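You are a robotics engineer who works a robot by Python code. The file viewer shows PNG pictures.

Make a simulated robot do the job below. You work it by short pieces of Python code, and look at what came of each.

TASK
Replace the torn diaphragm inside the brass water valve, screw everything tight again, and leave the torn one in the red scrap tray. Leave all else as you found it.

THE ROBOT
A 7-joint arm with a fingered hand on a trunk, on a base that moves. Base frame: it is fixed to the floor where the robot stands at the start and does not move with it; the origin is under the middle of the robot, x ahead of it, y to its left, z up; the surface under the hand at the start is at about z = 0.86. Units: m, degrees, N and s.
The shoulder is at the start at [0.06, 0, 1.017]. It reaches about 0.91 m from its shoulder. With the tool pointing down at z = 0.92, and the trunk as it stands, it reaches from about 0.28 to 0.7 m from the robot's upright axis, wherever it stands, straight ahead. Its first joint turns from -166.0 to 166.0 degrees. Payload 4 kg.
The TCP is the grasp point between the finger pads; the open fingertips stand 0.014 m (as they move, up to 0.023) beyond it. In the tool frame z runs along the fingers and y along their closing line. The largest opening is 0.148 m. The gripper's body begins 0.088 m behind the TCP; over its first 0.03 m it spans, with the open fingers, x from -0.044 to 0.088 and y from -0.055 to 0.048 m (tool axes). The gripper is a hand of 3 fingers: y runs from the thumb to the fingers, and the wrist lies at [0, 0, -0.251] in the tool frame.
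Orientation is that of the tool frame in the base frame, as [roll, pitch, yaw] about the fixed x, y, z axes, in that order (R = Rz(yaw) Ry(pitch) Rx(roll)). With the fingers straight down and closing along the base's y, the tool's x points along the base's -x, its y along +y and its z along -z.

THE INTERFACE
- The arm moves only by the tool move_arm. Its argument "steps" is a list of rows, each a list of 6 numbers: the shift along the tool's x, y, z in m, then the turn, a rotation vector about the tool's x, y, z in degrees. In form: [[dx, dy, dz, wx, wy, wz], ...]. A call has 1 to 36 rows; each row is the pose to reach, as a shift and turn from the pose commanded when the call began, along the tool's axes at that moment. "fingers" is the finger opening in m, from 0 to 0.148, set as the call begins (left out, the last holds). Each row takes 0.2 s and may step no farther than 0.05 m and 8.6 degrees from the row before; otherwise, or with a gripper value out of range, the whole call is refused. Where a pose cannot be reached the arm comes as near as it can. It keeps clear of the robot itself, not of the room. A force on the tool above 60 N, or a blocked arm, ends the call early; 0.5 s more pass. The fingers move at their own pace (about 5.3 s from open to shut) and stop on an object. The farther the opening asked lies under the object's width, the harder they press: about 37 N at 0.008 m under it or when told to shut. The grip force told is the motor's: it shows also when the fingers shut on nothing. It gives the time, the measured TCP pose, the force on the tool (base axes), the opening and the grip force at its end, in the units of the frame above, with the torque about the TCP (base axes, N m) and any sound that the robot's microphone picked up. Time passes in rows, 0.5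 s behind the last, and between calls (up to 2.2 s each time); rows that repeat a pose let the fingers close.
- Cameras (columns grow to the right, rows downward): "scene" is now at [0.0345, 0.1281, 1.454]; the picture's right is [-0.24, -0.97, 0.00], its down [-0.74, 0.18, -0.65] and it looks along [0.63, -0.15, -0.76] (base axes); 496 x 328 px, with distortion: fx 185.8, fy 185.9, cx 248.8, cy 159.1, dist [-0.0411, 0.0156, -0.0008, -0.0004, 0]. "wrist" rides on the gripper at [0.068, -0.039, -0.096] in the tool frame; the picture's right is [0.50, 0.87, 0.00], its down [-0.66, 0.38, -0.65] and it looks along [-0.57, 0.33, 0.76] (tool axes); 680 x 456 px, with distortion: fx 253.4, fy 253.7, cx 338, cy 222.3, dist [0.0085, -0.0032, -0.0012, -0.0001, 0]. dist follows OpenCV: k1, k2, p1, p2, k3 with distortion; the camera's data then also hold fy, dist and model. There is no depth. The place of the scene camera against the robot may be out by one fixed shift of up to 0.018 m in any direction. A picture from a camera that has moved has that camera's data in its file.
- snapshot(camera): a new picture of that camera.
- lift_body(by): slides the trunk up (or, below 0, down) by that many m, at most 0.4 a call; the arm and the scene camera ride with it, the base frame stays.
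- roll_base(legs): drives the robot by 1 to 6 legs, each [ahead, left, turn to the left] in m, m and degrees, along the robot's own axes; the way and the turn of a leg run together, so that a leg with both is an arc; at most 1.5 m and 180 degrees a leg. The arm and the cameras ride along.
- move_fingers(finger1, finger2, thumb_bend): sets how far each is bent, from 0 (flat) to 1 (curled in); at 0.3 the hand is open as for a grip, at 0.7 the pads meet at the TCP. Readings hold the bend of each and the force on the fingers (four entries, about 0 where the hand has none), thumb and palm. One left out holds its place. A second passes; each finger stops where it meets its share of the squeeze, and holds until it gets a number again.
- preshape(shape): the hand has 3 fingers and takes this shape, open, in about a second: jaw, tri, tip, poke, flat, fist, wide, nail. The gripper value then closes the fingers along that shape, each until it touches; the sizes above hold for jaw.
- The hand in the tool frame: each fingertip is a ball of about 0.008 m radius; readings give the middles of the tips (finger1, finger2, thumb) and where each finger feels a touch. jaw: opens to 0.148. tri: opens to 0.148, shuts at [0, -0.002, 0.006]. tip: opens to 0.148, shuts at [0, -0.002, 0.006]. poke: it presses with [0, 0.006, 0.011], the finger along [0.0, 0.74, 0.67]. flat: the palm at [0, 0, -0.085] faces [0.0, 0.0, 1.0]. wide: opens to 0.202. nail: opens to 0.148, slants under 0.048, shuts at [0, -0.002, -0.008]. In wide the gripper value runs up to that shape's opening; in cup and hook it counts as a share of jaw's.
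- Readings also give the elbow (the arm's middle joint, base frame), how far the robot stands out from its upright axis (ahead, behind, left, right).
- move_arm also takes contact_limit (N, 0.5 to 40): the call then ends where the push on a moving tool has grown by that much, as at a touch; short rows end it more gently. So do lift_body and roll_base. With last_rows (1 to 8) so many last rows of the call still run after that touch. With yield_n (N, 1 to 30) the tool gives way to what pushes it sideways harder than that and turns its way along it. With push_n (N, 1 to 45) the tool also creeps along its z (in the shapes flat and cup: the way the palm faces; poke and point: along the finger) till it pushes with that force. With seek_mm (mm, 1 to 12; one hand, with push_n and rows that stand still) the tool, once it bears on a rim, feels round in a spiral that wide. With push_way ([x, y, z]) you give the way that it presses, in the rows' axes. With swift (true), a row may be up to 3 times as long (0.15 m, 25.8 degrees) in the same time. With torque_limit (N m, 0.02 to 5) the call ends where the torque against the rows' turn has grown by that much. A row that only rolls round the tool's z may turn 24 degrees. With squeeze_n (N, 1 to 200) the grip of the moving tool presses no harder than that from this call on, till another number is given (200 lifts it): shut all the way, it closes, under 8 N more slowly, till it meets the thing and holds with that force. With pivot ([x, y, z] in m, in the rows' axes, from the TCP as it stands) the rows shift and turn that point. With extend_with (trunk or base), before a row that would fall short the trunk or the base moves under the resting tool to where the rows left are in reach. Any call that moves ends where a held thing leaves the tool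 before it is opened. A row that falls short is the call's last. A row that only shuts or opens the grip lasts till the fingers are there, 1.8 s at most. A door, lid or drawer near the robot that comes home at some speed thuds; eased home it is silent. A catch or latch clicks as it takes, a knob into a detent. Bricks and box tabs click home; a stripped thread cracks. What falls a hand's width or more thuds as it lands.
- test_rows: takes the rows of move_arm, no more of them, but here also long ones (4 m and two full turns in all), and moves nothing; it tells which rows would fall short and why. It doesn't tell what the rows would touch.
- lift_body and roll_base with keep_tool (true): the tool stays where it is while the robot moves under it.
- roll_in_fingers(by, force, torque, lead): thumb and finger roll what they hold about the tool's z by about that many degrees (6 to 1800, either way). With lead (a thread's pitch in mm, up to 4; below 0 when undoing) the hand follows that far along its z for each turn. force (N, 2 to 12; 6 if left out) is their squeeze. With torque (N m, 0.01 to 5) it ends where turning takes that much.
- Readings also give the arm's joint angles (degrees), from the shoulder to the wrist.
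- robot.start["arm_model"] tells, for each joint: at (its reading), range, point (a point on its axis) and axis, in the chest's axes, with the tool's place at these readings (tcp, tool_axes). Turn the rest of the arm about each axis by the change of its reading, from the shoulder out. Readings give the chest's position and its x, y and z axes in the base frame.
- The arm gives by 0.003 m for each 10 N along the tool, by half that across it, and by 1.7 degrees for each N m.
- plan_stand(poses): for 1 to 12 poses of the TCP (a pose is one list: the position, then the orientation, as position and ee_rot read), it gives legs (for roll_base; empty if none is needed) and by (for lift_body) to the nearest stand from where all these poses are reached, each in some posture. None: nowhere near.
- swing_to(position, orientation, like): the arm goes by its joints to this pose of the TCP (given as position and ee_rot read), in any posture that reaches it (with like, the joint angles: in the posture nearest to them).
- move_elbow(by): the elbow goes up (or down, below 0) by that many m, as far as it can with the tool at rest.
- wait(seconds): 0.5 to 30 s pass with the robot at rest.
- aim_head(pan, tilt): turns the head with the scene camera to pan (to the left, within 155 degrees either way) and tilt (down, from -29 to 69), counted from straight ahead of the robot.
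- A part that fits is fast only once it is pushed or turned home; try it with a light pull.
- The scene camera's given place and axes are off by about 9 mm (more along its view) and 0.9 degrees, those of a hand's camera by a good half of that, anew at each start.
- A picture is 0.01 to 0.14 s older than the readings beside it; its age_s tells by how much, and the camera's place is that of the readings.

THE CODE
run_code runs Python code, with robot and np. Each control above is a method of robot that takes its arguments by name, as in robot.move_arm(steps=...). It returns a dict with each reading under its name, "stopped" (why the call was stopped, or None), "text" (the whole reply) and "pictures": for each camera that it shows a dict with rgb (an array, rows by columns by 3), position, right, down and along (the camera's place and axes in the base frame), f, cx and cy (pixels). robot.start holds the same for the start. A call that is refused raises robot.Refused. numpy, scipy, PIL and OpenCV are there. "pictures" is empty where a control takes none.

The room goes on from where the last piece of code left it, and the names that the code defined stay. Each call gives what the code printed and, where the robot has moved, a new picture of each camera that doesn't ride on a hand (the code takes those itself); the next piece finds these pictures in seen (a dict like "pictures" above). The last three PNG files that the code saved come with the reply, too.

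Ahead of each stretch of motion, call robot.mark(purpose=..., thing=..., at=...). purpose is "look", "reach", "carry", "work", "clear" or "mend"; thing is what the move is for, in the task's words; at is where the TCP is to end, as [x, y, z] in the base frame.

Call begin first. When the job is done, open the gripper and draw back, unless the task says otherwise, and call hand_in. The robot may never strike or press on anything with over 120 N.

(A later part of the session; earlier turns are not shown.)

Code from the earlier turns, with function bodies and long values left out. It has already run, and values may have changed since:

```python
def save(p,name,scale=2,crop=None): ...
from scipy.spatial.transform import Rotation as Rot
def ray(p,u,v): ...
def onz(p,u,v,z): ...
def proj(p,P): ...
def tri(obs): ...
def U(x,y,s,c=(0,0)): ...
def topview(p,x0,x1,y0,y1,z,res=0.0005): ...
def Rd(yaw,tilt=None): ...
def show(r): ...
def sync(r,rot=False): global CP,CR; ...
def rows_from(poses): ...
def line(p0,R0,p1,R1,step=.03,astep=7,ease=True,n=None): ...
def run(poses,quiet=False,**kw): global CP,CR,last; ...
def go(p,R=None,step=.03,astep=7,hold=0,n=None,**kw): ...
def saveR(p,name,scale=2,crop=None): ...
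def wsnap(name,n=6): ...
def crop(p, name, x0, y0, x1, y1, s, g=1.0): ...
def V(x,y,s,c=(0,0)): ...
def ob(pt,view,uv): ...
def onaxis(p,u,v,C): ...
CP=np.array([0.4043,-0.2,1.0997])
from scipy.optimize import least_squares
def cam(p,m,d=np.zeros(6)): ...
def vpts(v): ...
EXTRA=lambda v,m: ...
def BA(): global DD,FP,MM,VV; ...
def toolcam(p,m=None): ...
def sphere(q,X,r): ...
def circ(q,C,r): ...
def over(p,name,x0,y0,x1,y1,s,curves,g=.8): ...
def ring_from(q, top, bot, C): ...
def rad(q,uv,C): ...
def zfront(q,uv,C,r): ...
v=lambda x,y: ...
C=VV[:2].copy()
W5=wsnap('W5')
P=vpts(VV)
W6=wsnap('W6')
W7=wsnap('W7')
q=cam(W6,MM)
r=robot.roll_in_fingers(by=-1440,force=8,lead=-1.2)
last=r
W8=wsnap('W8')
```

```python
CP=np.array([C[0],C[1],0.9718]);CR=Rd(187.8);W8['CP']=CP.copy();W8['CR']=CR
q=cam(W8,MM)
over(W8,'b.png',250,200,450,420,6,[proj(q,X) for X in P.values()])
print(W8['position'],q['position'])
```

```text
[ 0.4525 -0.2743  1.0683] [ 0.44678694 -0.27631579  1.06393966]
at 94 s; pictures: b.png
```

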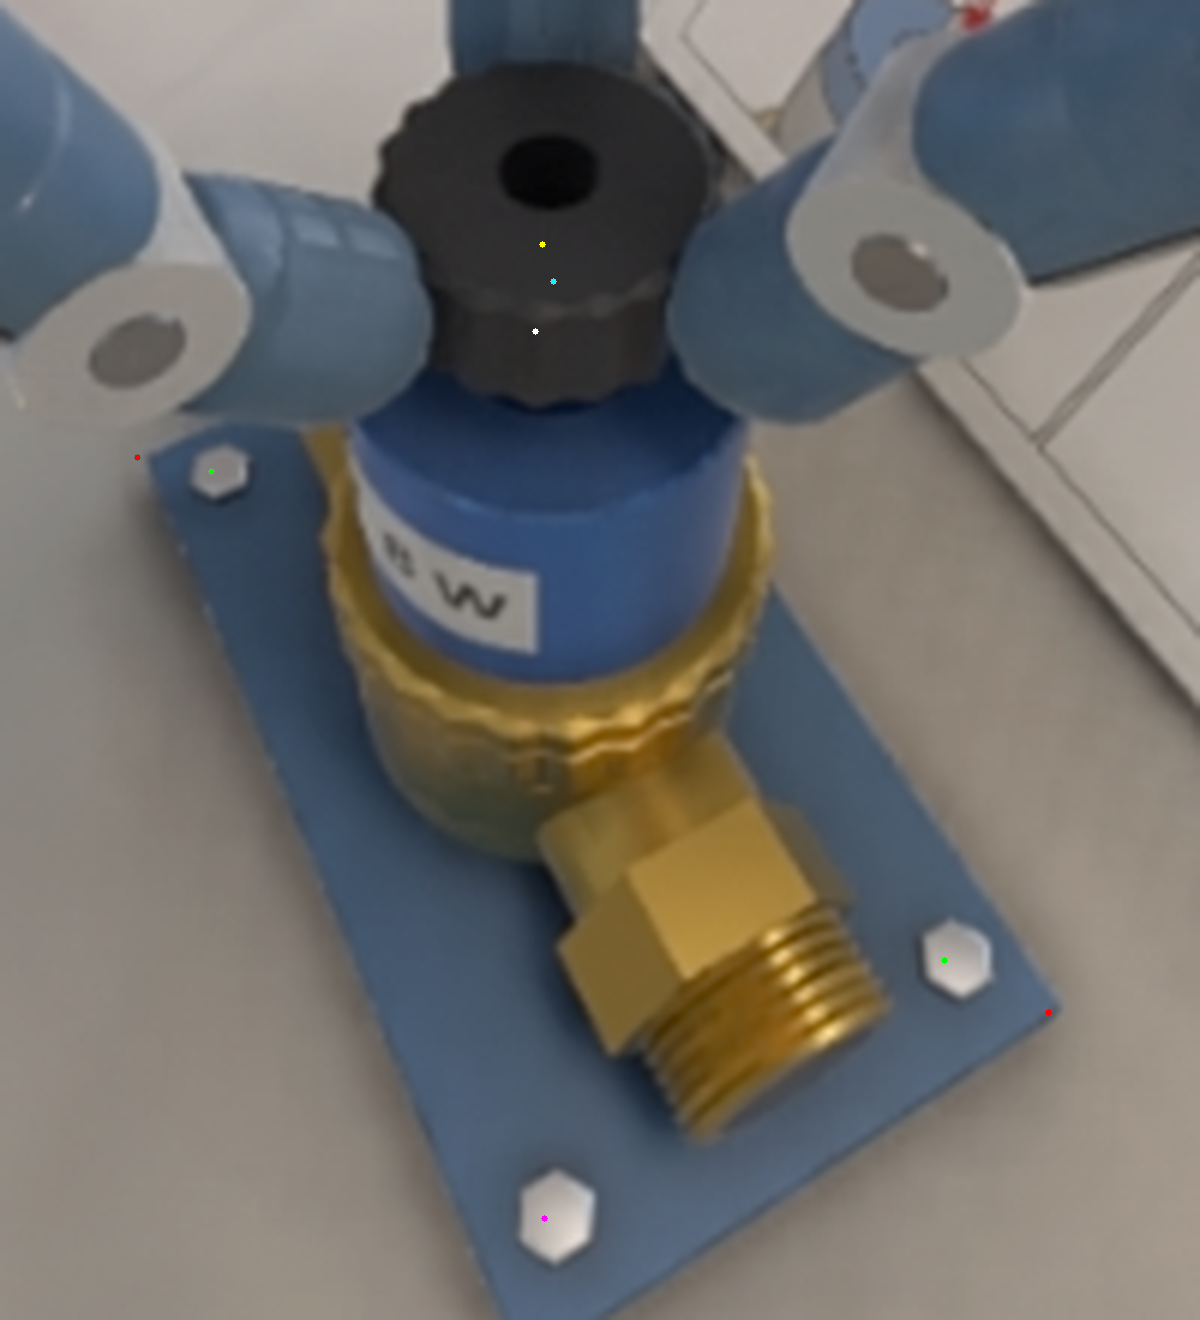

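```python
def localize(p,obs,sp=.003,sr=.3):
    P=vpts(VV)
    def f(d):
        q=cam(p,MM,d);return np.concatenate([d[:3]/sp,d[3:]/np.radians(sr)]+[(proj(q,P[n])[0]-uv)/.25 for n,uv in obs.items()])
    s=least_squares(f,np.zeros(6),x_scale=.001);d=s.x
    print('loc d mm',(d[:3]*1e3).round(2),'rot',np.degrees(d[3:]).round(2),'cost',round(2*s.cost,1),'TCP',(p['CP']+d[:3]).round(4));return d
o8={n:V(*a,6,(250,200)) for n,a in [('boltNL',(220,470)),('boltNR',(557,1216)),('boltFR',(957,958)),('cNL',(145,456)),('cFR',(1061,1009))]}
d8=localize(W8,o8)
q=cam(W8,MM,d8);print('nut top',onaxis(q,*V(549,173,6,(250,200)),C))
NV=np.array([np.cos(VV[3]),np.sin(VV[3])]);TV=np.array([-NV[1],NV[0]])
def NT(n,t,z): return np.array([*(C+n*NV+t*TV),z])
def path(wps,R1=None,r=.02,vmax=.035,v0=.006,v1=.006,acc=.008,rot=(.15,.9),astep=7.5):
    pts=[CP.copy()]+[np.array(w,float) for w in wps];R1=CR if R1 is None else R1
    rs=r if isinstance(r,(list,tuple)) else [r]*len(pts)
    dense=[pts[0]]
    for i in range(1,len(pts)-1):
        a,b,c=pts[i-1:i+2];la=np.linalg.norm(a-b);lc=np.linalg.norm(c-b)
        A=b+(a-b)*min(rs[i-1],la*.5)/la;B=b+(c-b)*min(rs[i-1],lc*.5)/lc
        dense+=[(1-t)**2*A+2*t*(1-t)*b+t*t*B for t in np.linspace(0,1,15)]
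    dense.append(pts[-1]);dense=np.array(dense);s=np.r_[0,np.cumsum(np.linalg.norm(np.diff(dense,axis=0),axis=1))];L=s[-1]
    rv=(CR.inv()*R1).as_rotvec();ang=np.degrees(np.linalg.norm(rv))
    for n in range(1,37):
        i=np.arange(n);w=np.minimum(np.minimum(v0+acc*i,v1+acc*i[::-1]),vmax)
        if w.sum()<L: continue
        ss=np.cumsum(w)/w.sum()*L
        k=np.clip(((i+1)/n-rot[0])/(rot[1]-rot[0]),0,1)
        if np.max(np.diff(np.r_[0,k]))*ang<=astep: break
    else: raise ValueError('too long')
    return [(np.array([np.interp(x,s,dense[:,j]) for j in range(3)]),CR*Rot.from_rotvec(rv*kk)) for x,kk in zip(ss,k)]
CP=CP+d8[:3]*.7;CR=CR*Rot.from_rotvec(d8[3:]*.7)
NUT=NT(-.095,0,.874)
robot.mark(purpose='carry',thing='black nut',at=NUT.tolist())
r=run(path([[CP[0],CP[1],1.0],NT(-.095,0,1.0),NT(-.095,0,.888)],Rd(180),r=[.012,.04]))
W9=wsnap('W9');saveR(W9,'w.png',2.4)
```

```text
loc d mm [-0.87  0.86 -0.41] rot [-0.1   0.    0.08] cost 1.0 TCP [ 0.5121 -0.2253  0.9714]
nut top [ 0.5126 -0.2257  0.9707]
{'stopped': None, 'time_s': 97.0, 'position': [0.4283, -0.1866, 0.8886], 'ee_rot': [179.6, -0.1, -179.8], 'ft_force': [0.1, -0.3, -0.5], 'moment': [0.01, 0.0, 0.03], 'grip_width': 0.0252, 'grip_force': 8.0, 'finger forces': [7.6, 6.9, 0.1, 0.1, 7.0, 0.1], 'fingertips': [[0.0164, 0.0083, 0.0061], [-0.0176, 0.0102, 0.0072], [-0.0001, -0.0202, 0.0045]], 'joint angles': [50.2, 24.5, 12.0, 103.9, -6.0, 52.7, -150.9]}
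cmd [ 0.4264 -0.187   0.888 ] err [0.0019 0.0004 0.0006]
at 97 s; pictures: scene, w.png
```

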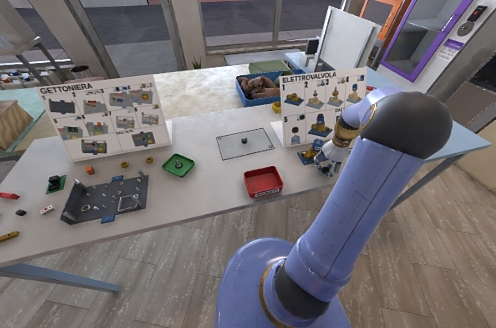

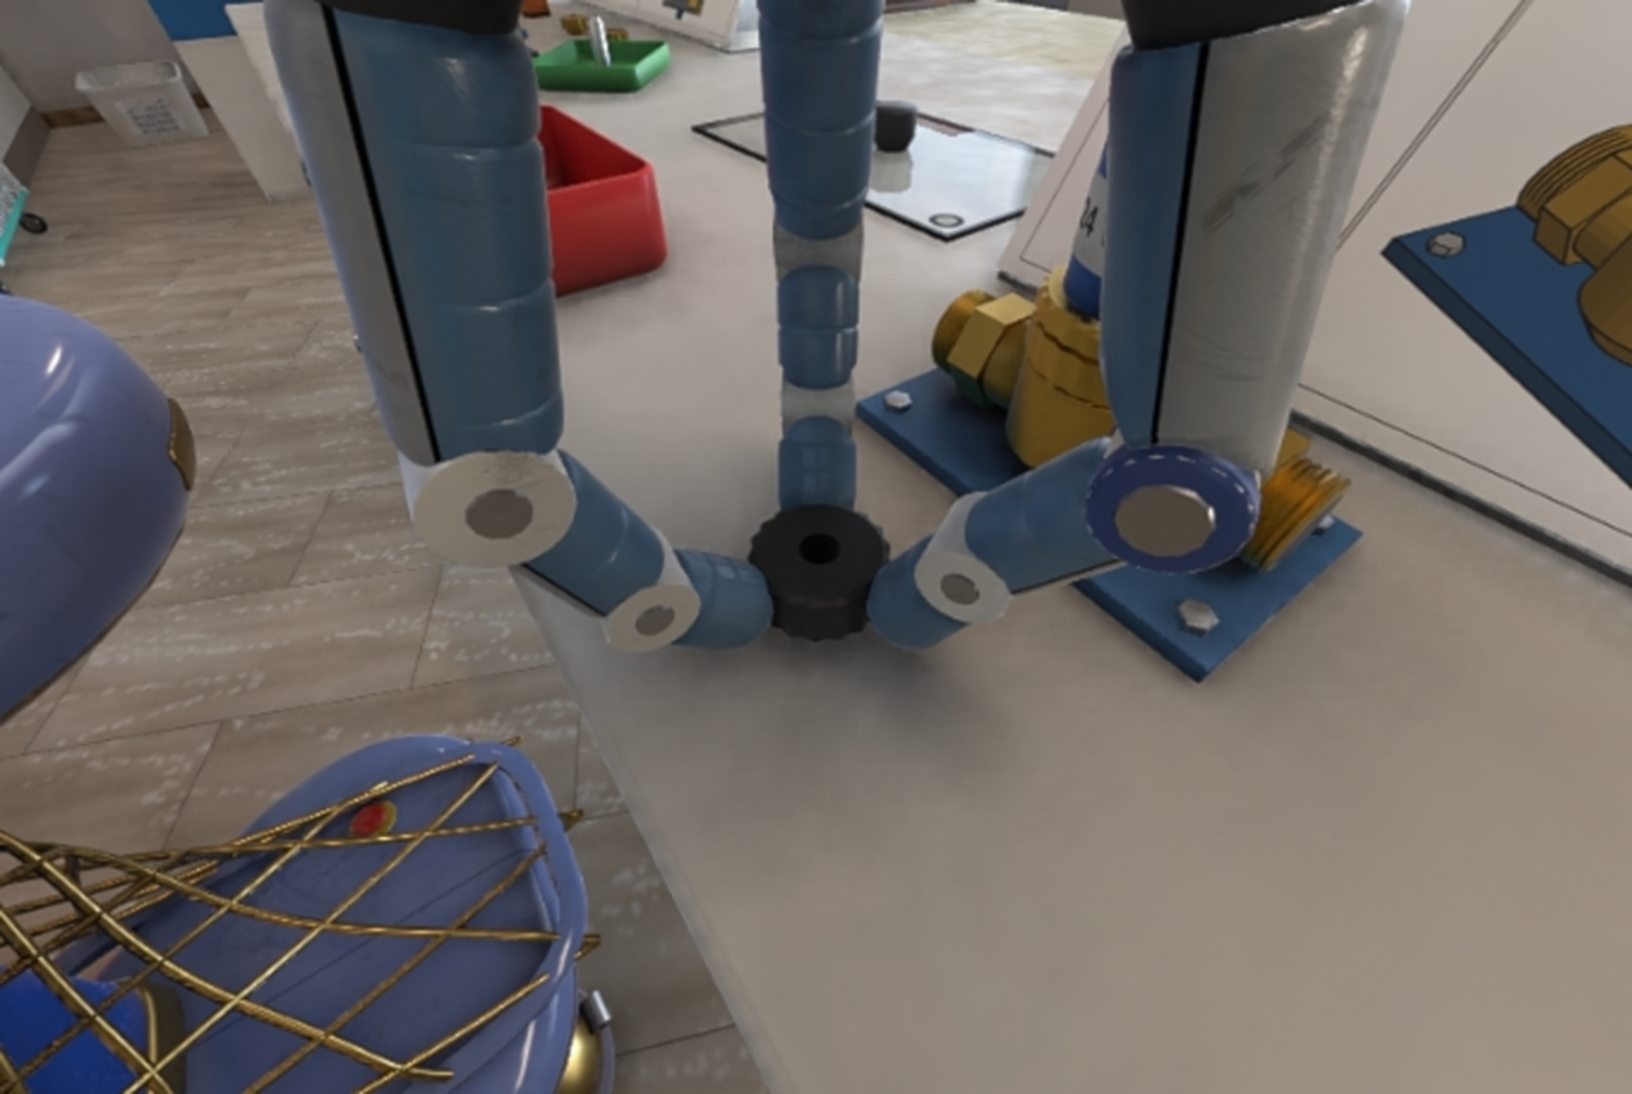

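```python
q=cam(W9,MM)
over(W9,'b.png',340,70,580,300,5,[proj(q,X) for X in list(P.values())+list(FP.values())])
r=run(line(CP,CR,NT(-.095,0,.870),CR,step=.002,ease=False),contact_limit=2.5)
W10=wsnap('W10');crop(W10,'a.png',230,170,450,320,5,.8)
```

```text
{'stopped': "stopped in row 10: the force on the tool changed by as much as was asked; the commanded pose now lies on the row's line, as far along as the tool got", 'time_s': 99.5, 'position': [0.4279, -0.1865, 0.8752], 'ee_rot': [179.6, 0.0, -179.8], 'ft_force': [0.0, -0.1, 1.1], 'moment': [-0.02, -0.03, -0.02], 'grip_width': 0.0256, 'grip_force': 8.1, 'finger forces': [7.9, 8.1, 0.0, 0.0, 6.8, 0.0], 'fingertips': [[0.0164, 0.0083, 0.0061], [-0.0176, 0.0102, 0.0072], [-0.0001, -0.0202, 0.0045]], 'joint angles': [50.1, 25.7, 11.8, 104.7, -6.4, 50.6, -150.7]}
cmd [ 0.4264 -0.187   0.87  ] err [0.0015 0.0005 0.0052]
time_s: 99.5
position: [0.4279, -0.1865, 0.8752]
ee_rot: [179.6, 0.0, -179.8]
ft_force: [0.0, -0.1, 1.1]
moment: [-0.02, -0.03, -0.02]
grip_width: 0.0256
grip_force: 8.1
shape: tip
bend: [0.64, 0.64, 0.63]
finger forces: [7.9, 8.1, 0.0, 0.0, 6.8, 0.0]
fingertips: [[0.0164, 0.0083, 0.0061], [-0.0176, 0.0102, 0.0072], [-0.0001, -0.0202, 0.0045]]
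touch: [[0.013, 0.0075, 0.0053], [-0.013, 0.007, 0.0073], [-0.0003, -0.0151, 0.0047]]
joint angles: [50.1, 25.7, 11.8, 104.7, -6.4, 50.6, -150.7]
elbow: [0.297, 0.0499, 1.307]
joints allow a turn about the tool's z of: [360.0, -60.0]
trunk travel left (down, up): [-0.452, 0.138]
robot x, y, heading: [0.1845, 0.2476, -25.1]
stands out: [0.456, 0.345, 0.322, 0.383]
chest position: [0.1904, 0.2454, 1.0167]
chest axes: [[0.9053, -0.4247, 0.0], [0.4247, 0.9053, 0.0], [0.0, 0.0, 1.0]]
head pan, tilt: [-13.7, 49.7]
stopped in row 10: the force on the tool changed by as much as was asked; the commanded pose now lies on the row's line, as far along as the tool got
at 99 s; pictures: scene, b.png, a.png
```

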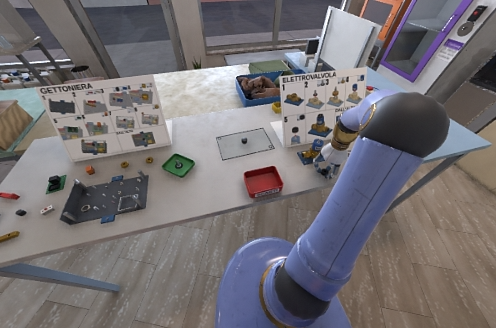

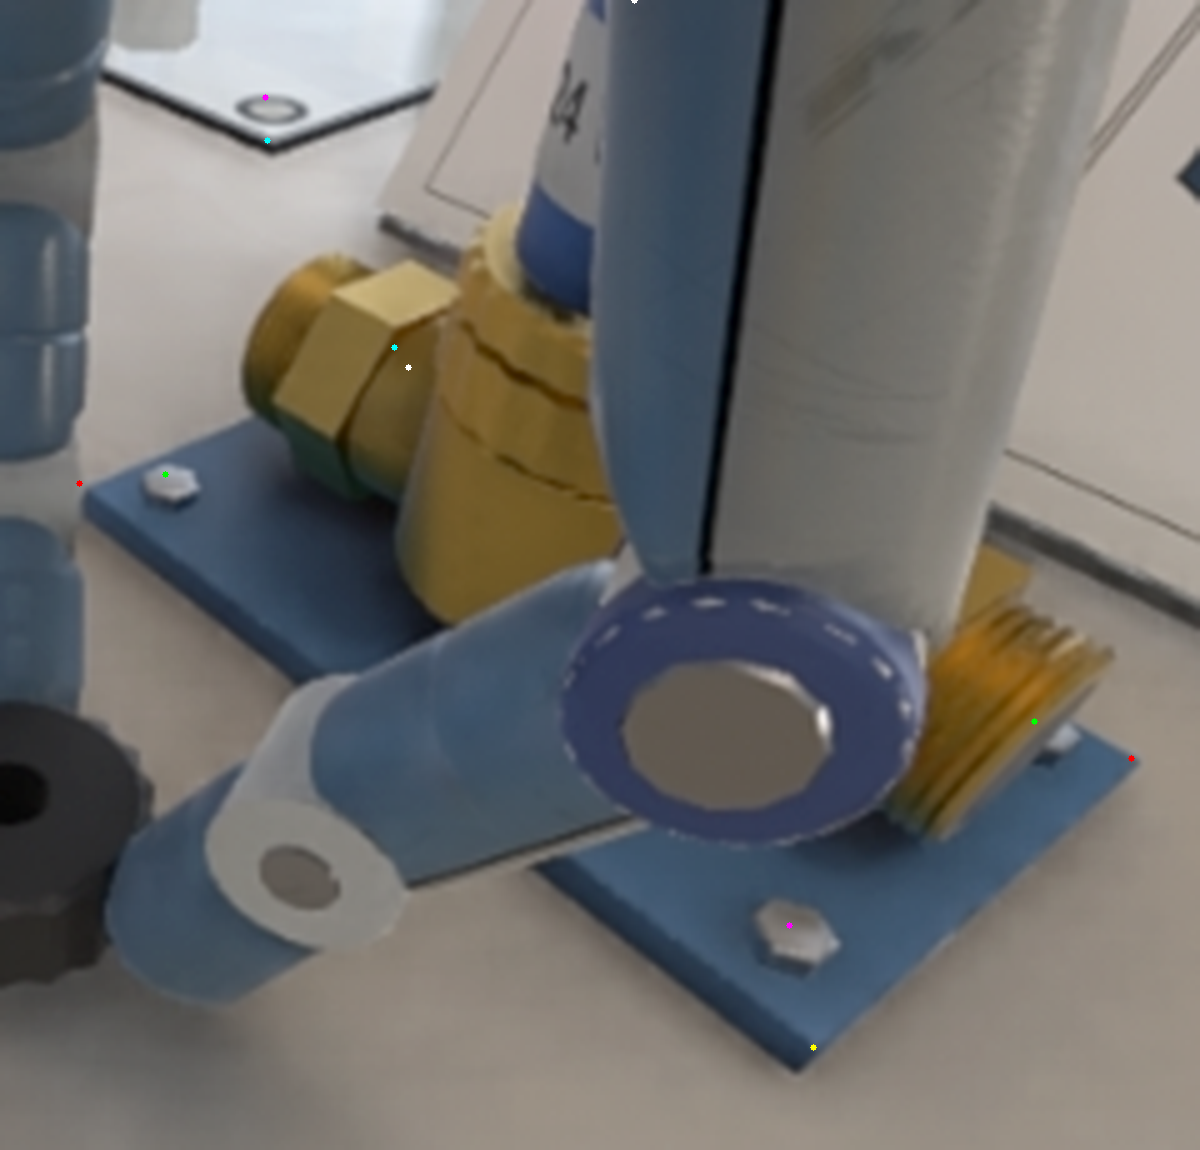

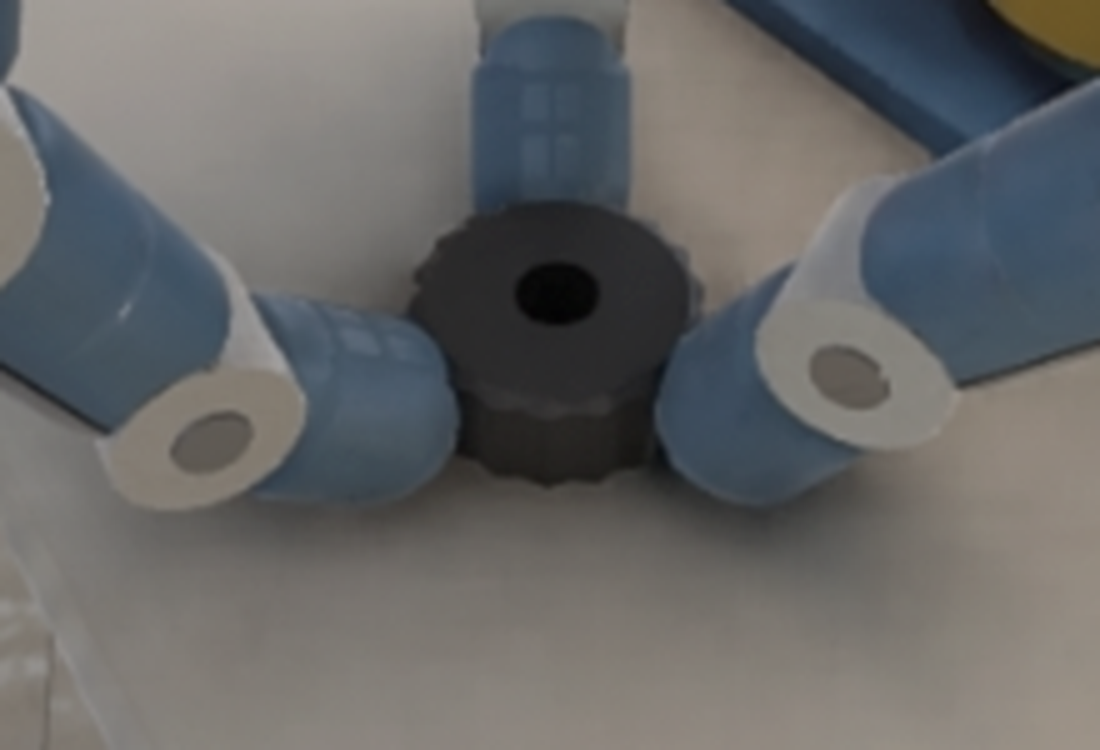

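```python
CP[2]=0.8745;W10['CP']=CP.copy();NUT=CP.copy()
robot.mark(purpose='clear',thing='black nut',at=NT(-.095,0,.90).tolist())
ps=[(CP+[0,0,.0003],CR),(CP+[0,0,.0005],CR),(CP+[0,0,.001],CR),(CP+[0,0,.004],CR),(CP+[0,0,.012],CR),(CP+[0,0,.0255],CR)]
r=run(ps,fingers=.056)
W11=wsnap('W11');crop(W11,'a.png',230,170,450,350,5,.8)
robot.mark(purpose='reach',thing='blue coil on the valve',at=NT(0,0,.94).tolist())
r=run(path([NT(-.095,0,1.005),NT(0,0,1.005),NT(0,0,.975)],Rd(127),r=[.035,.02],rot=(.3,.95)))
W12=wsnap('W12');q=cam(W12,MM)
over(W12,'b.png',230,190,450,400,6,[proj(q,X) for X in P.values()])
```

```text
{'stopped': None, 'time_s': 102.2, 'position': [0.4286, -0.1873, 0.9016], 'ee_rot': [179.6, -0.1, -179.8], 'ft_force': [-0.2, 0.0, 0.2], 'moment': [0.03, -0.02, 0.0], 'grip_width': 0.055, 'grip_force': 0.0, 'finger forces': [0.0, 0.0, 0.0, 0.1, 0.0, 0.0], 'fingertips': [[0.0316, 0.0178, 0.0057], [-0.0308, 0.0183, 0.0059], [-0.0001, -0.0365, 0.0058]], 'joint angles': [50.4, 23.4, 12.2, 102.8, -5.8, 54.7, -151.1]}
cmd [ 0.4264 -0.187   0.9   ] err [ 0.0022 -0.0003  0.0016]
{'stopped': None, 'time_s': 104.8, 'position': [0.5141, -0.2228, 0.9761], 'ee_rot': [-179.9, -0.4, 127.2], 'ft_force': [-0.1, -0.4, -0.4], 'moment': [0.0, 0.03, 0.03], 'grip_width': 0.055, 'grip_force': 0.0, 'finger forces': [0.0, 0.1, 0.0, 0.0, 0.1, 0.0], 'fingertips': [[0.0316, 0.0178, 0.0057], [-0.0308, 0.0183, 0.0059], [-0.0001, -0.0365, 0.0058]], 'joint angles': [36.6, 30.7, 4.7, 76.8, -2.6, 73.2, -94.1]}
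cmd [ 0.513  -0.2262  0.975 ] err [0.0011 0.0034 0.0011]
at 105 s; pictures: scene, a.png, b.png
```

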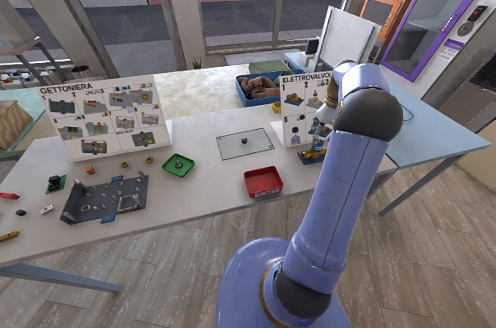

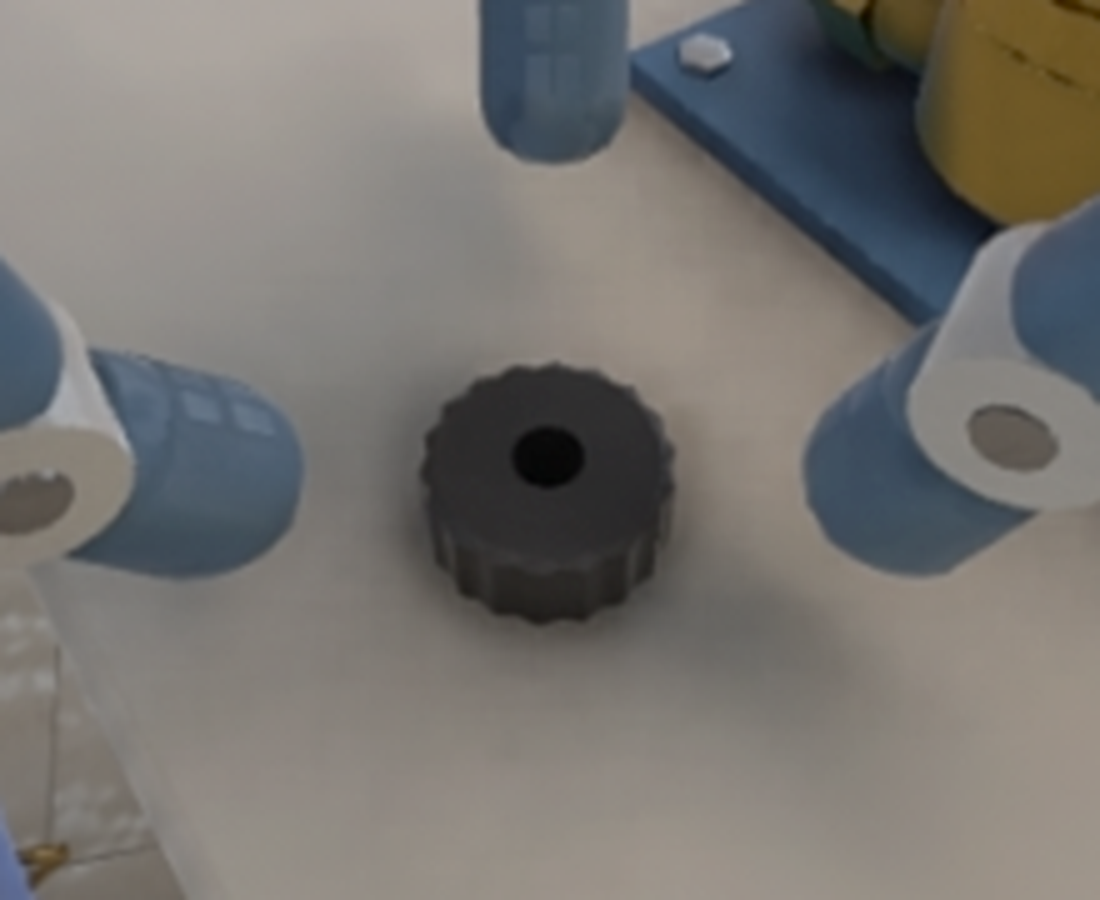

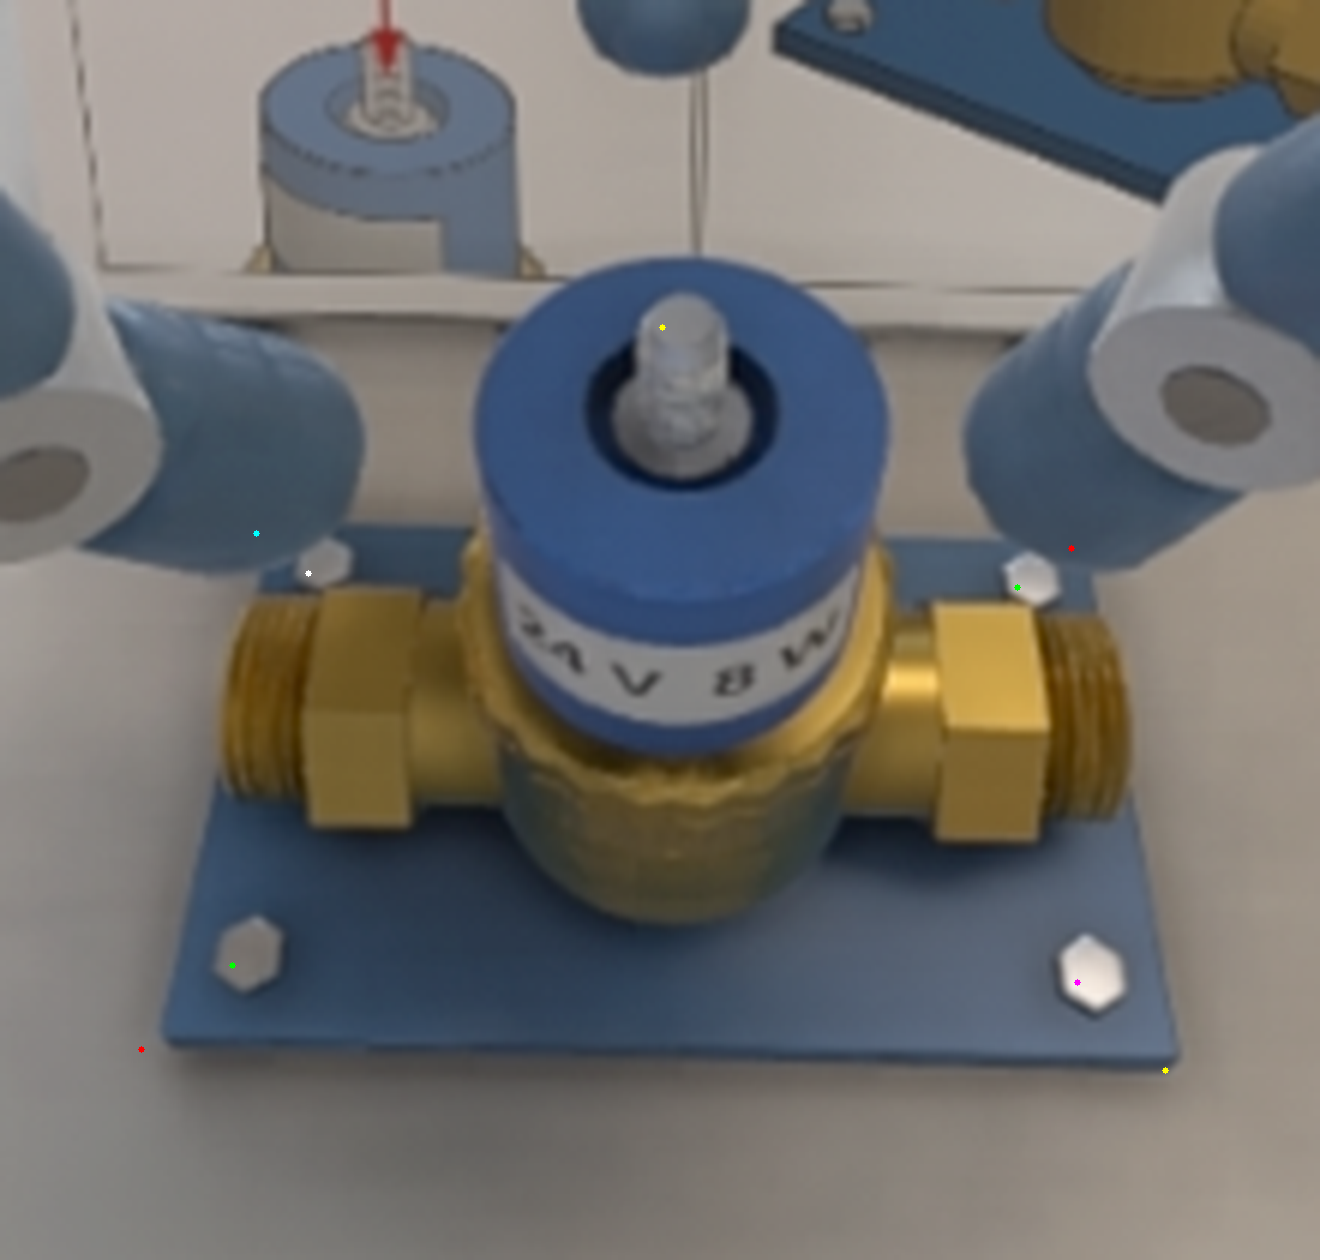

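```python
def fix(p,pts,s,c,apply=True,**kw):
    global CP,CR
    d=localize(p,{n:V(*a,s,c) for n,a in pts.items()},**kw);p['d']=d
    if apply: CP=p['CP']+d[:3];CR=p['CR']*Rot.from_rotvec(d[3:]);print('rot',CR.as_euler('xyz',degrees=True).round(2))
    return cam(p,MM,d)
q=fix(W12,dict(boltNL=(249,953),boltNR=(1092,972),boltFR=(1032,578),boltFL=(324,562),cNL=(161,1037),cNR=(1180,1058),stud=(683,324)),6,(230,190))
v=lambda x,y:V(x,y,6,(230,190))
print('bore',rad(q,v(585,410),C),rad(q,v(779,410),C),'tube top',rad(q,v(612,420),C),rad(q,v(753,420),C),'stud',rad(q,v(637,350),C),rad(q,v(729,350),C),'coil top',ring_from(q,v(683,257),v(683,603),C))
r=go(NT(0,0,.941),Rd(127),step=.012,fingers=.048)
r=go(CP,fingers=0,squeeze_n=10,hold=3);print(r['mean force'],r['touch'])
W13=wsnap('W13');q=cam(W13,MM)
over(W13,'b.png',230,150,450,370,6,[proj(q,X) for X in P.values()])
```

```text
loc d mm [ 0.64  1.75 -0.32] rot [ 0.21  0.6  -0.14] cost 9.4 TCP [ 0.5136 -0.2244  0.9747]
rot [-179.79   -0.61  127.14]
bore 0.0091 -0.0092 tube top 0.0066 -0.0068 stud 0.0041 -0.0042 coil top (0.9479, np.float64(0.0196))
{'stopped': None, 'time_s': 106.1, 'position': [0.5133, -0.2273, 0.9422], 'ee_rot': [179.9, -0.1, 126.8], 'ft_force': [-0.1, 1.1, -0.1], 'moment': [0.0, 0.01, 0.01], 'grip_width': 0.0474, 'grip_force': 0.1, 'finger forces': [0.1, 0.1, 0.1, 0.0, 0.0, 0.1], 'fingertips': [[0.0284, 0.0163, 0.0053], [-0.0267, 0.0168, 0.0056], [0.0, -0.0322, 0.006]], 'joint angles': [37.0, 32.0, 4.5, 80.7, -2.5, 67.4, -94.1]}
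cmd [ 0.513  -0.2262  0.941 ] err [ 0.0003 -0.0011  0.0012]
{'stopped': None, 'time_s': 107.7, 'position': [0.5135, -0.2275, 0.9422], 'ee_rot': [179.9, -0.1, 126.8], 'ft_force': [-0.9, 0.1, 0.8], 'moment': [-0.04, 0.03, 0.02], 'grip_width': 0.0363, 'grip_force': 7.1, 'finger forces': [5.8, 5.5, 0.0, 0.0, 5.6, 0.1], 'fingertips': [[0.0236, 0.0131, 0.0061], [-0.0234, 0.0129, 0.0061], [-0.0001, -0.024, 0.0046]], 'joint angles': [37.0, 32.0, 4.5, 80.8, -2.5, 67.3, -94.1]}
cmd [ 0.513  -0.2262  0.941 ] err [ 0.0005 -0.0013  0.0012]
[0.07, 0.24, 0.09] [[0.0171, 0.011, 0.0061], [-0.0181, 0.012, 0.0056], [-0.0002, -0.0179, 0.005]]
at 108 s; pictures: scene, b.png
```

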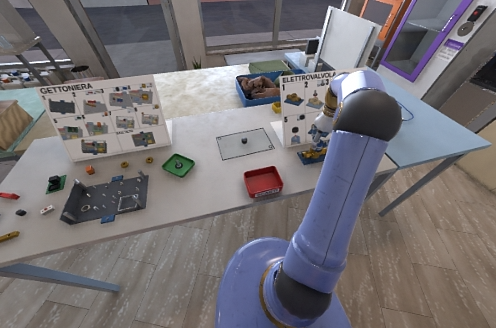

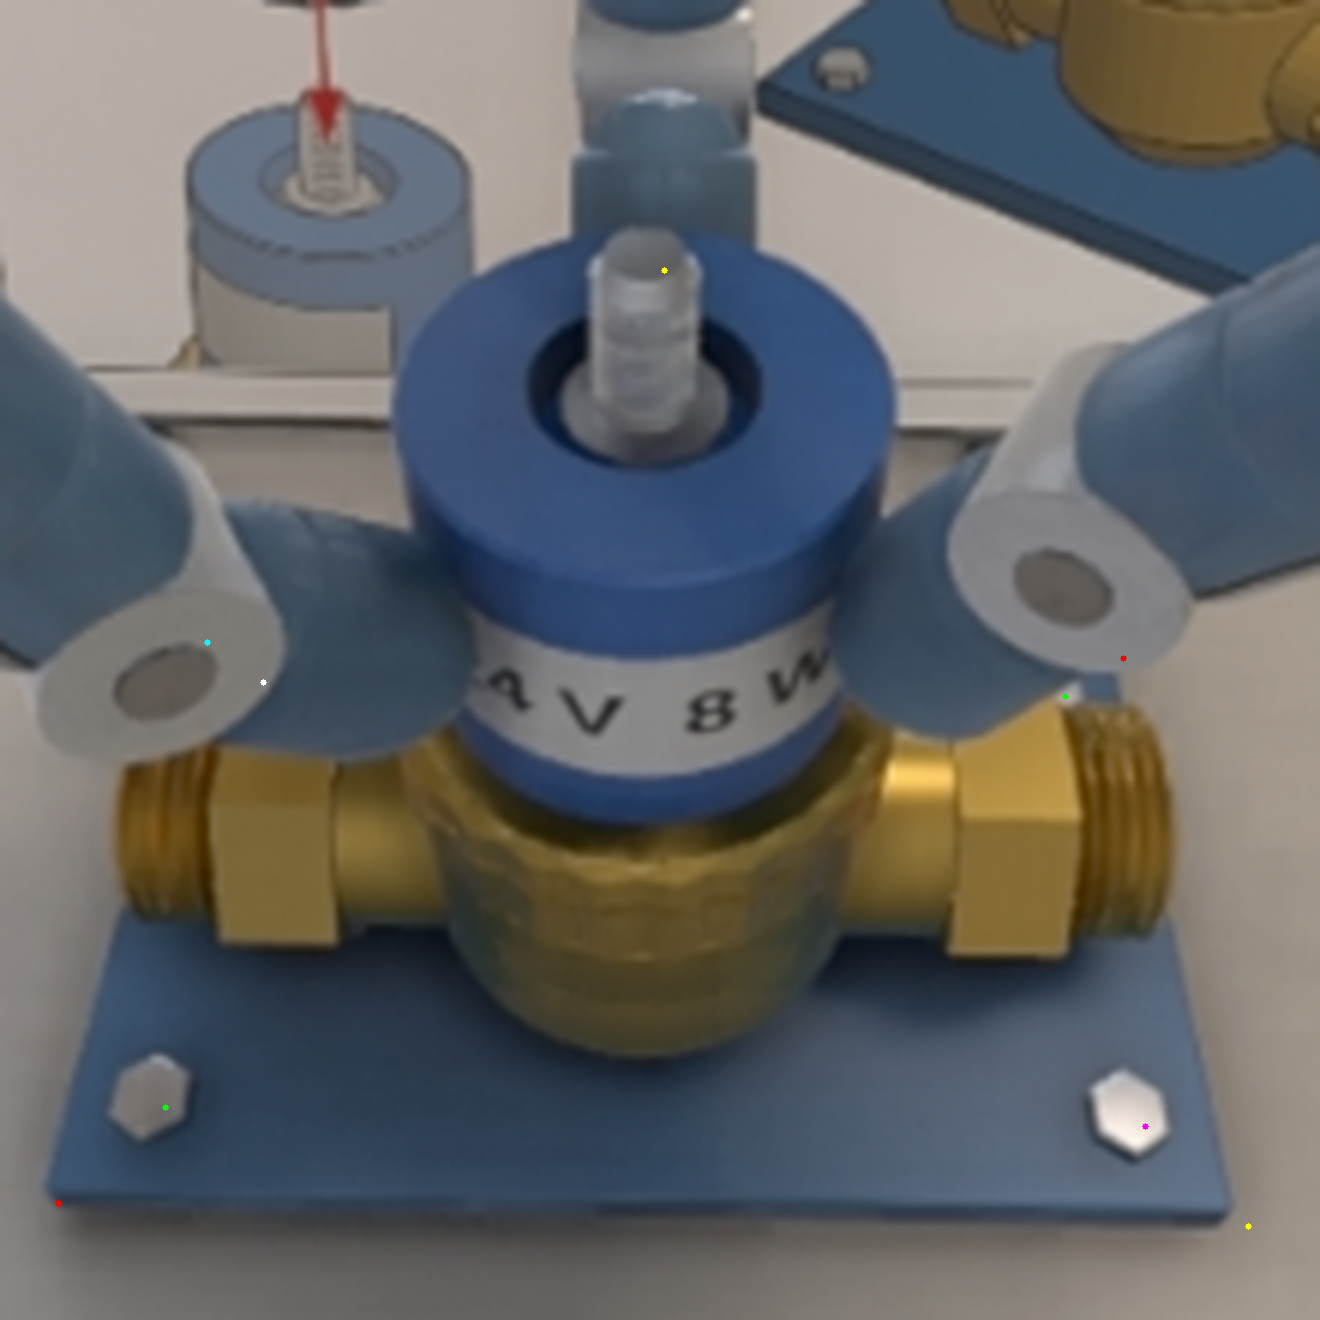

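```python
q=fix(W13,dict(boltNL=(151,1096),boltNR=(1129,1113),cNL=(46,1190),cNR=(1232,1211),stud=(646,256)),6,(230,150),apply=False)
d=W13['d'];CP=CP+d[:3]*.7;CR=CR*Rot.from_rotvec(d[3:]*.7)
COIL=NT(-.06,-.12,.8875)
robot.mark(purpose='carry',thing='blue coil',at=COIL.tolist())
r=run(line(CP,CR,NT(0,0,.996),Rd(127),step=.005,ease=False),contact_limit=6)
W14=wsnap('W14');crop(W14,'a.png',230,150,450,400,5,.8)
```

```text
loc d mm [-1.47 -0.84 -0.45] rot [0.17 0.03 0.14] cost 2.7 TCP [ 0.5115 -0.227   0.9405]
{'stopped': None, 'time_s': 110.6, 'position': [0.5137, -0.2265, 0.9966], 'ee_rot': [179.9, -0.1, 126.8], 'ft_force': [0.0, -0.2, -1.2], 'moment': [0.01, -0.01, 0.01], 'grip_width': 0.0364, 'grip_force': 9.9, 'finger forces': [8.4, 8.5, 0.0, 0.0, 7.9, 0.0], 'fingertips': [[0.0228, 0.0133, 0.005], [-0.0235, 0.0132, 0.0058], [-0.0007, -0.0227, 0.0049]], 'joint angles': [36.8, 30.0, 4.7, 74.0, -2.4, 76.0, -94.1]}
cmd [ 0.513  -0.2262  0.996 ] err [ 0.0007 -0.0003  0.0006]
at 111 s; pictures: scene, a.png
```

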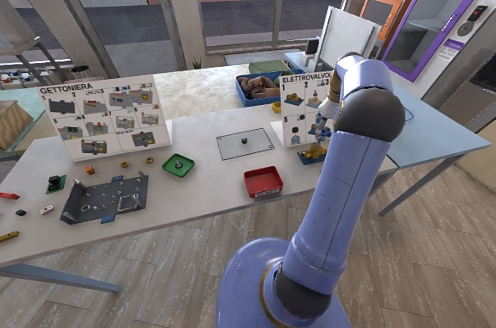

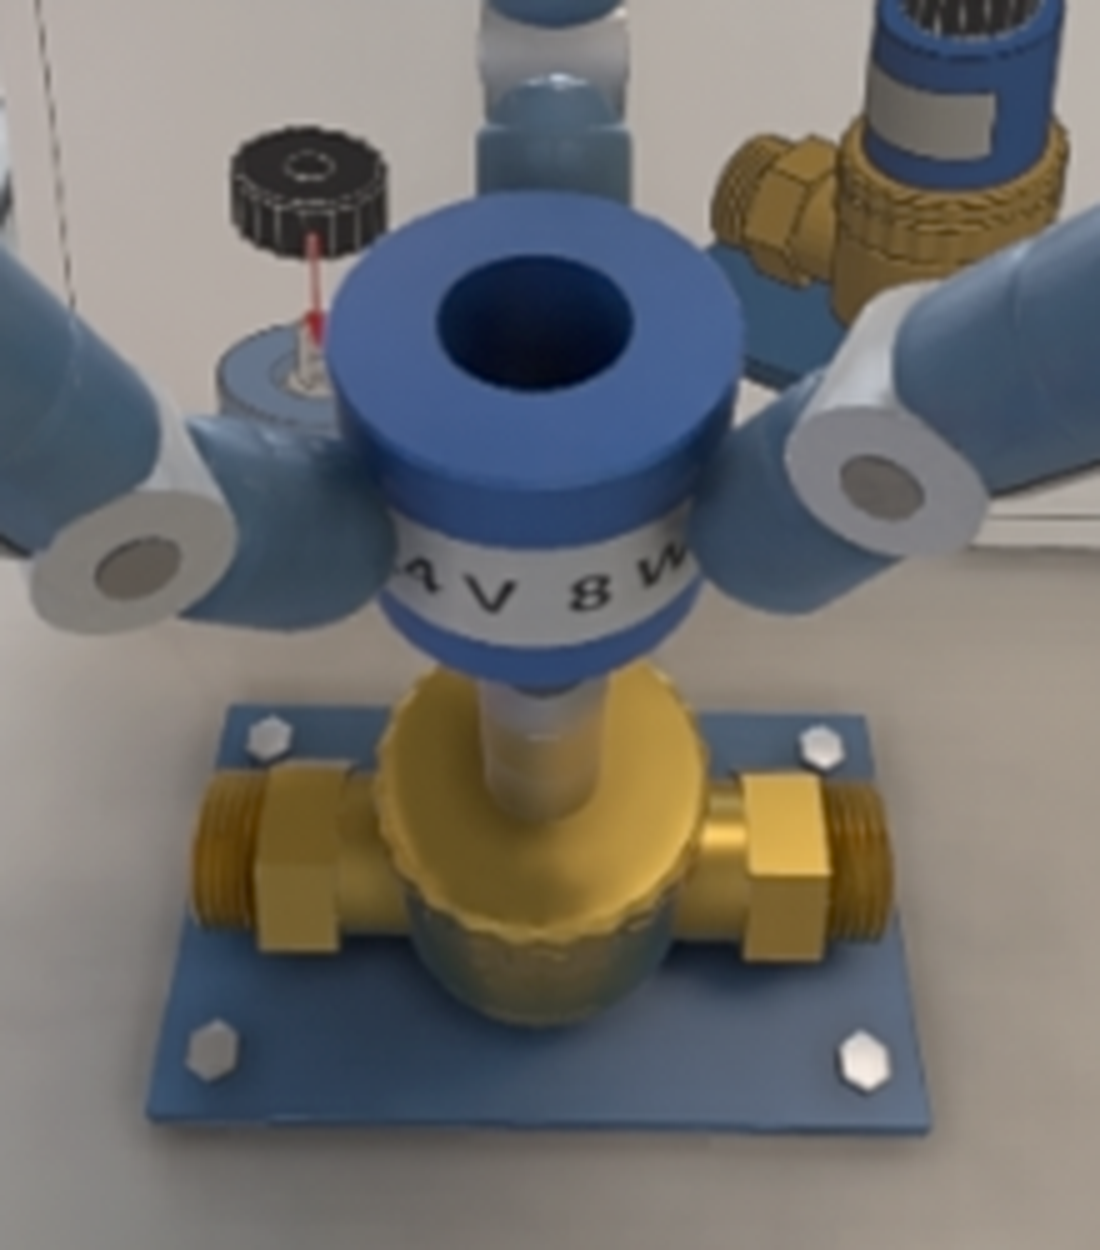

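```python
q=fix(W14,dict(boltNL=(213,1049),boltNR=(865,1061),boltFL=(270,737),boltFR=(822,747),cNL=(144,1113),cNR=(931,1128),cFL=(229,703),cFR=(864,715)),5,(230,150),apply=False)
r=run(path([NT(0,0,1.015),NT(-.06,-.12,1.0),NT(-.06,-.12,.897)],r=[.01,.05]))
r=run(line(CP,CR,NT(-.06,-.12,.883),CR,step=.002,ease=False),contact_limit=3)
W15=wsnap('W15');saveR(W15,'w.png',2.4)
```

```text
loc d mm [-0.21 -0.8  -0.  ] rot [-0.02 -0.18  0.07] cost 3.3 TCP [ 0.5128 -0.227   0.996 ]
{'stopped': None, 'time_s': 113.2, 'position': [0.4109, -0.3126, 0.8973], 'ee_rot': [179.7, 0.3, 126.9], 'ft_force': [0.2, -0.1, -1.5], 'moment': [0.03, -0.02, -0.02], 'grip_width': 0.0363, 'grip_force': 9.8, 'finger forces': [8.5, 8.3, 0.1, 0.0, 8.1, 0.0], 'fingertips': [[0.0231, 0.0116, 0.0056], [-0.0235, 0.0132, 0.0058], [-0.0005, -0.0235, 0.0047]], 'joint angles': [49.3, 40.7, 2.8, 73.6, -1.6, 65.5, -108.6]}
cmd [ 0.4088 -0.3107  0.897 ] err [ 0.0021 -0.0019  0.0003]
{'stopped': "stopped in row 8: the force on the tool changed by as much as was asked; the commanded pose now lies on the row's line, as far along as the tool got", 'time_s': 115.5, 'position': [0.4112, -0.3133, 0.8855], 'ee_rot': [179.7, 0.3, 126.9], 'ft_force': [-0.4, -0.2, -0.3], 'moment': [-0.04, 0.02, -0.01], 'grip_width': 0.0355, 'grip_force': 9.8, 'finger forces': [9.1, 8.7, 0.1, 0.1, 8.0, 0.1], 'fingertips': [[0.0222, 0.0128, 0.0049], [-0.0235, 0.0132, 0.0058], [-0.0005, -0.0235, 0.0047]], 'joint angles': [49.3, 41.4, 2.8, 74.4, -1.6, 64.1, -108.5]}
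cmd [ 0.4088 -0.3107  0.883 ] err [ 0.0024 -0.0026  0.0025]
time_s: 115.5
position: [0.4112, -0.3133, 0.8855]
ee_rot: [179.7, 0.3, 126.9]
ft_force: [-0.4, -0.2, -0.3]
moment: [-0.04, 0.02, -0.01]
grip_width: 0.0355
grip_force: 9.8
shape: tip
bend: [0.61, 0.6, 0.61]
finger forces: [9.1, 8.7, 0.1, 0.1, 8.0, 0.1]
fingertips: [[0.0222, 0.0128, 0.0049], [-0.0235, 0.0132, 0.0058], [-0.0005, -0.0235, 0.0047]]
touch: [[0.0169, 0.0106, 0.0046], [-0.0179, 0.0111, 0.005], [-0.0002, -0.0176, 0.0057]]
joint angles: [49.3, 41.4, 2.8, 74.4, -1.6, 64.1, -108.5]
elbow: [0.3125, -0.0202, 1.2444]
joints allow a turn about the tool's z of: [310.0, -90.0]
trunk travel left (down, up): [-0.452, 0.138]
robot x, y, heading: [0.1845, 0.2477, -25.1]
stands out: [0.504, 0.345, 0.322, 0.474]
chest position: [0.1904, 0.2453, 1.0167]
chest axes: [[0.9053, -0.4247, -0.0001], [0.4247, 0.9053, 0.0001], [0.0001, -0.0001, 1.0]]
head pan, tilt: [-13.7, 49.7]
stopped in row 8: the force on the tool changed by as much as was asked; the commanded pose now lies on the row's line, as far along as the tool got
at 116 s; pictures: scene, w.png
```

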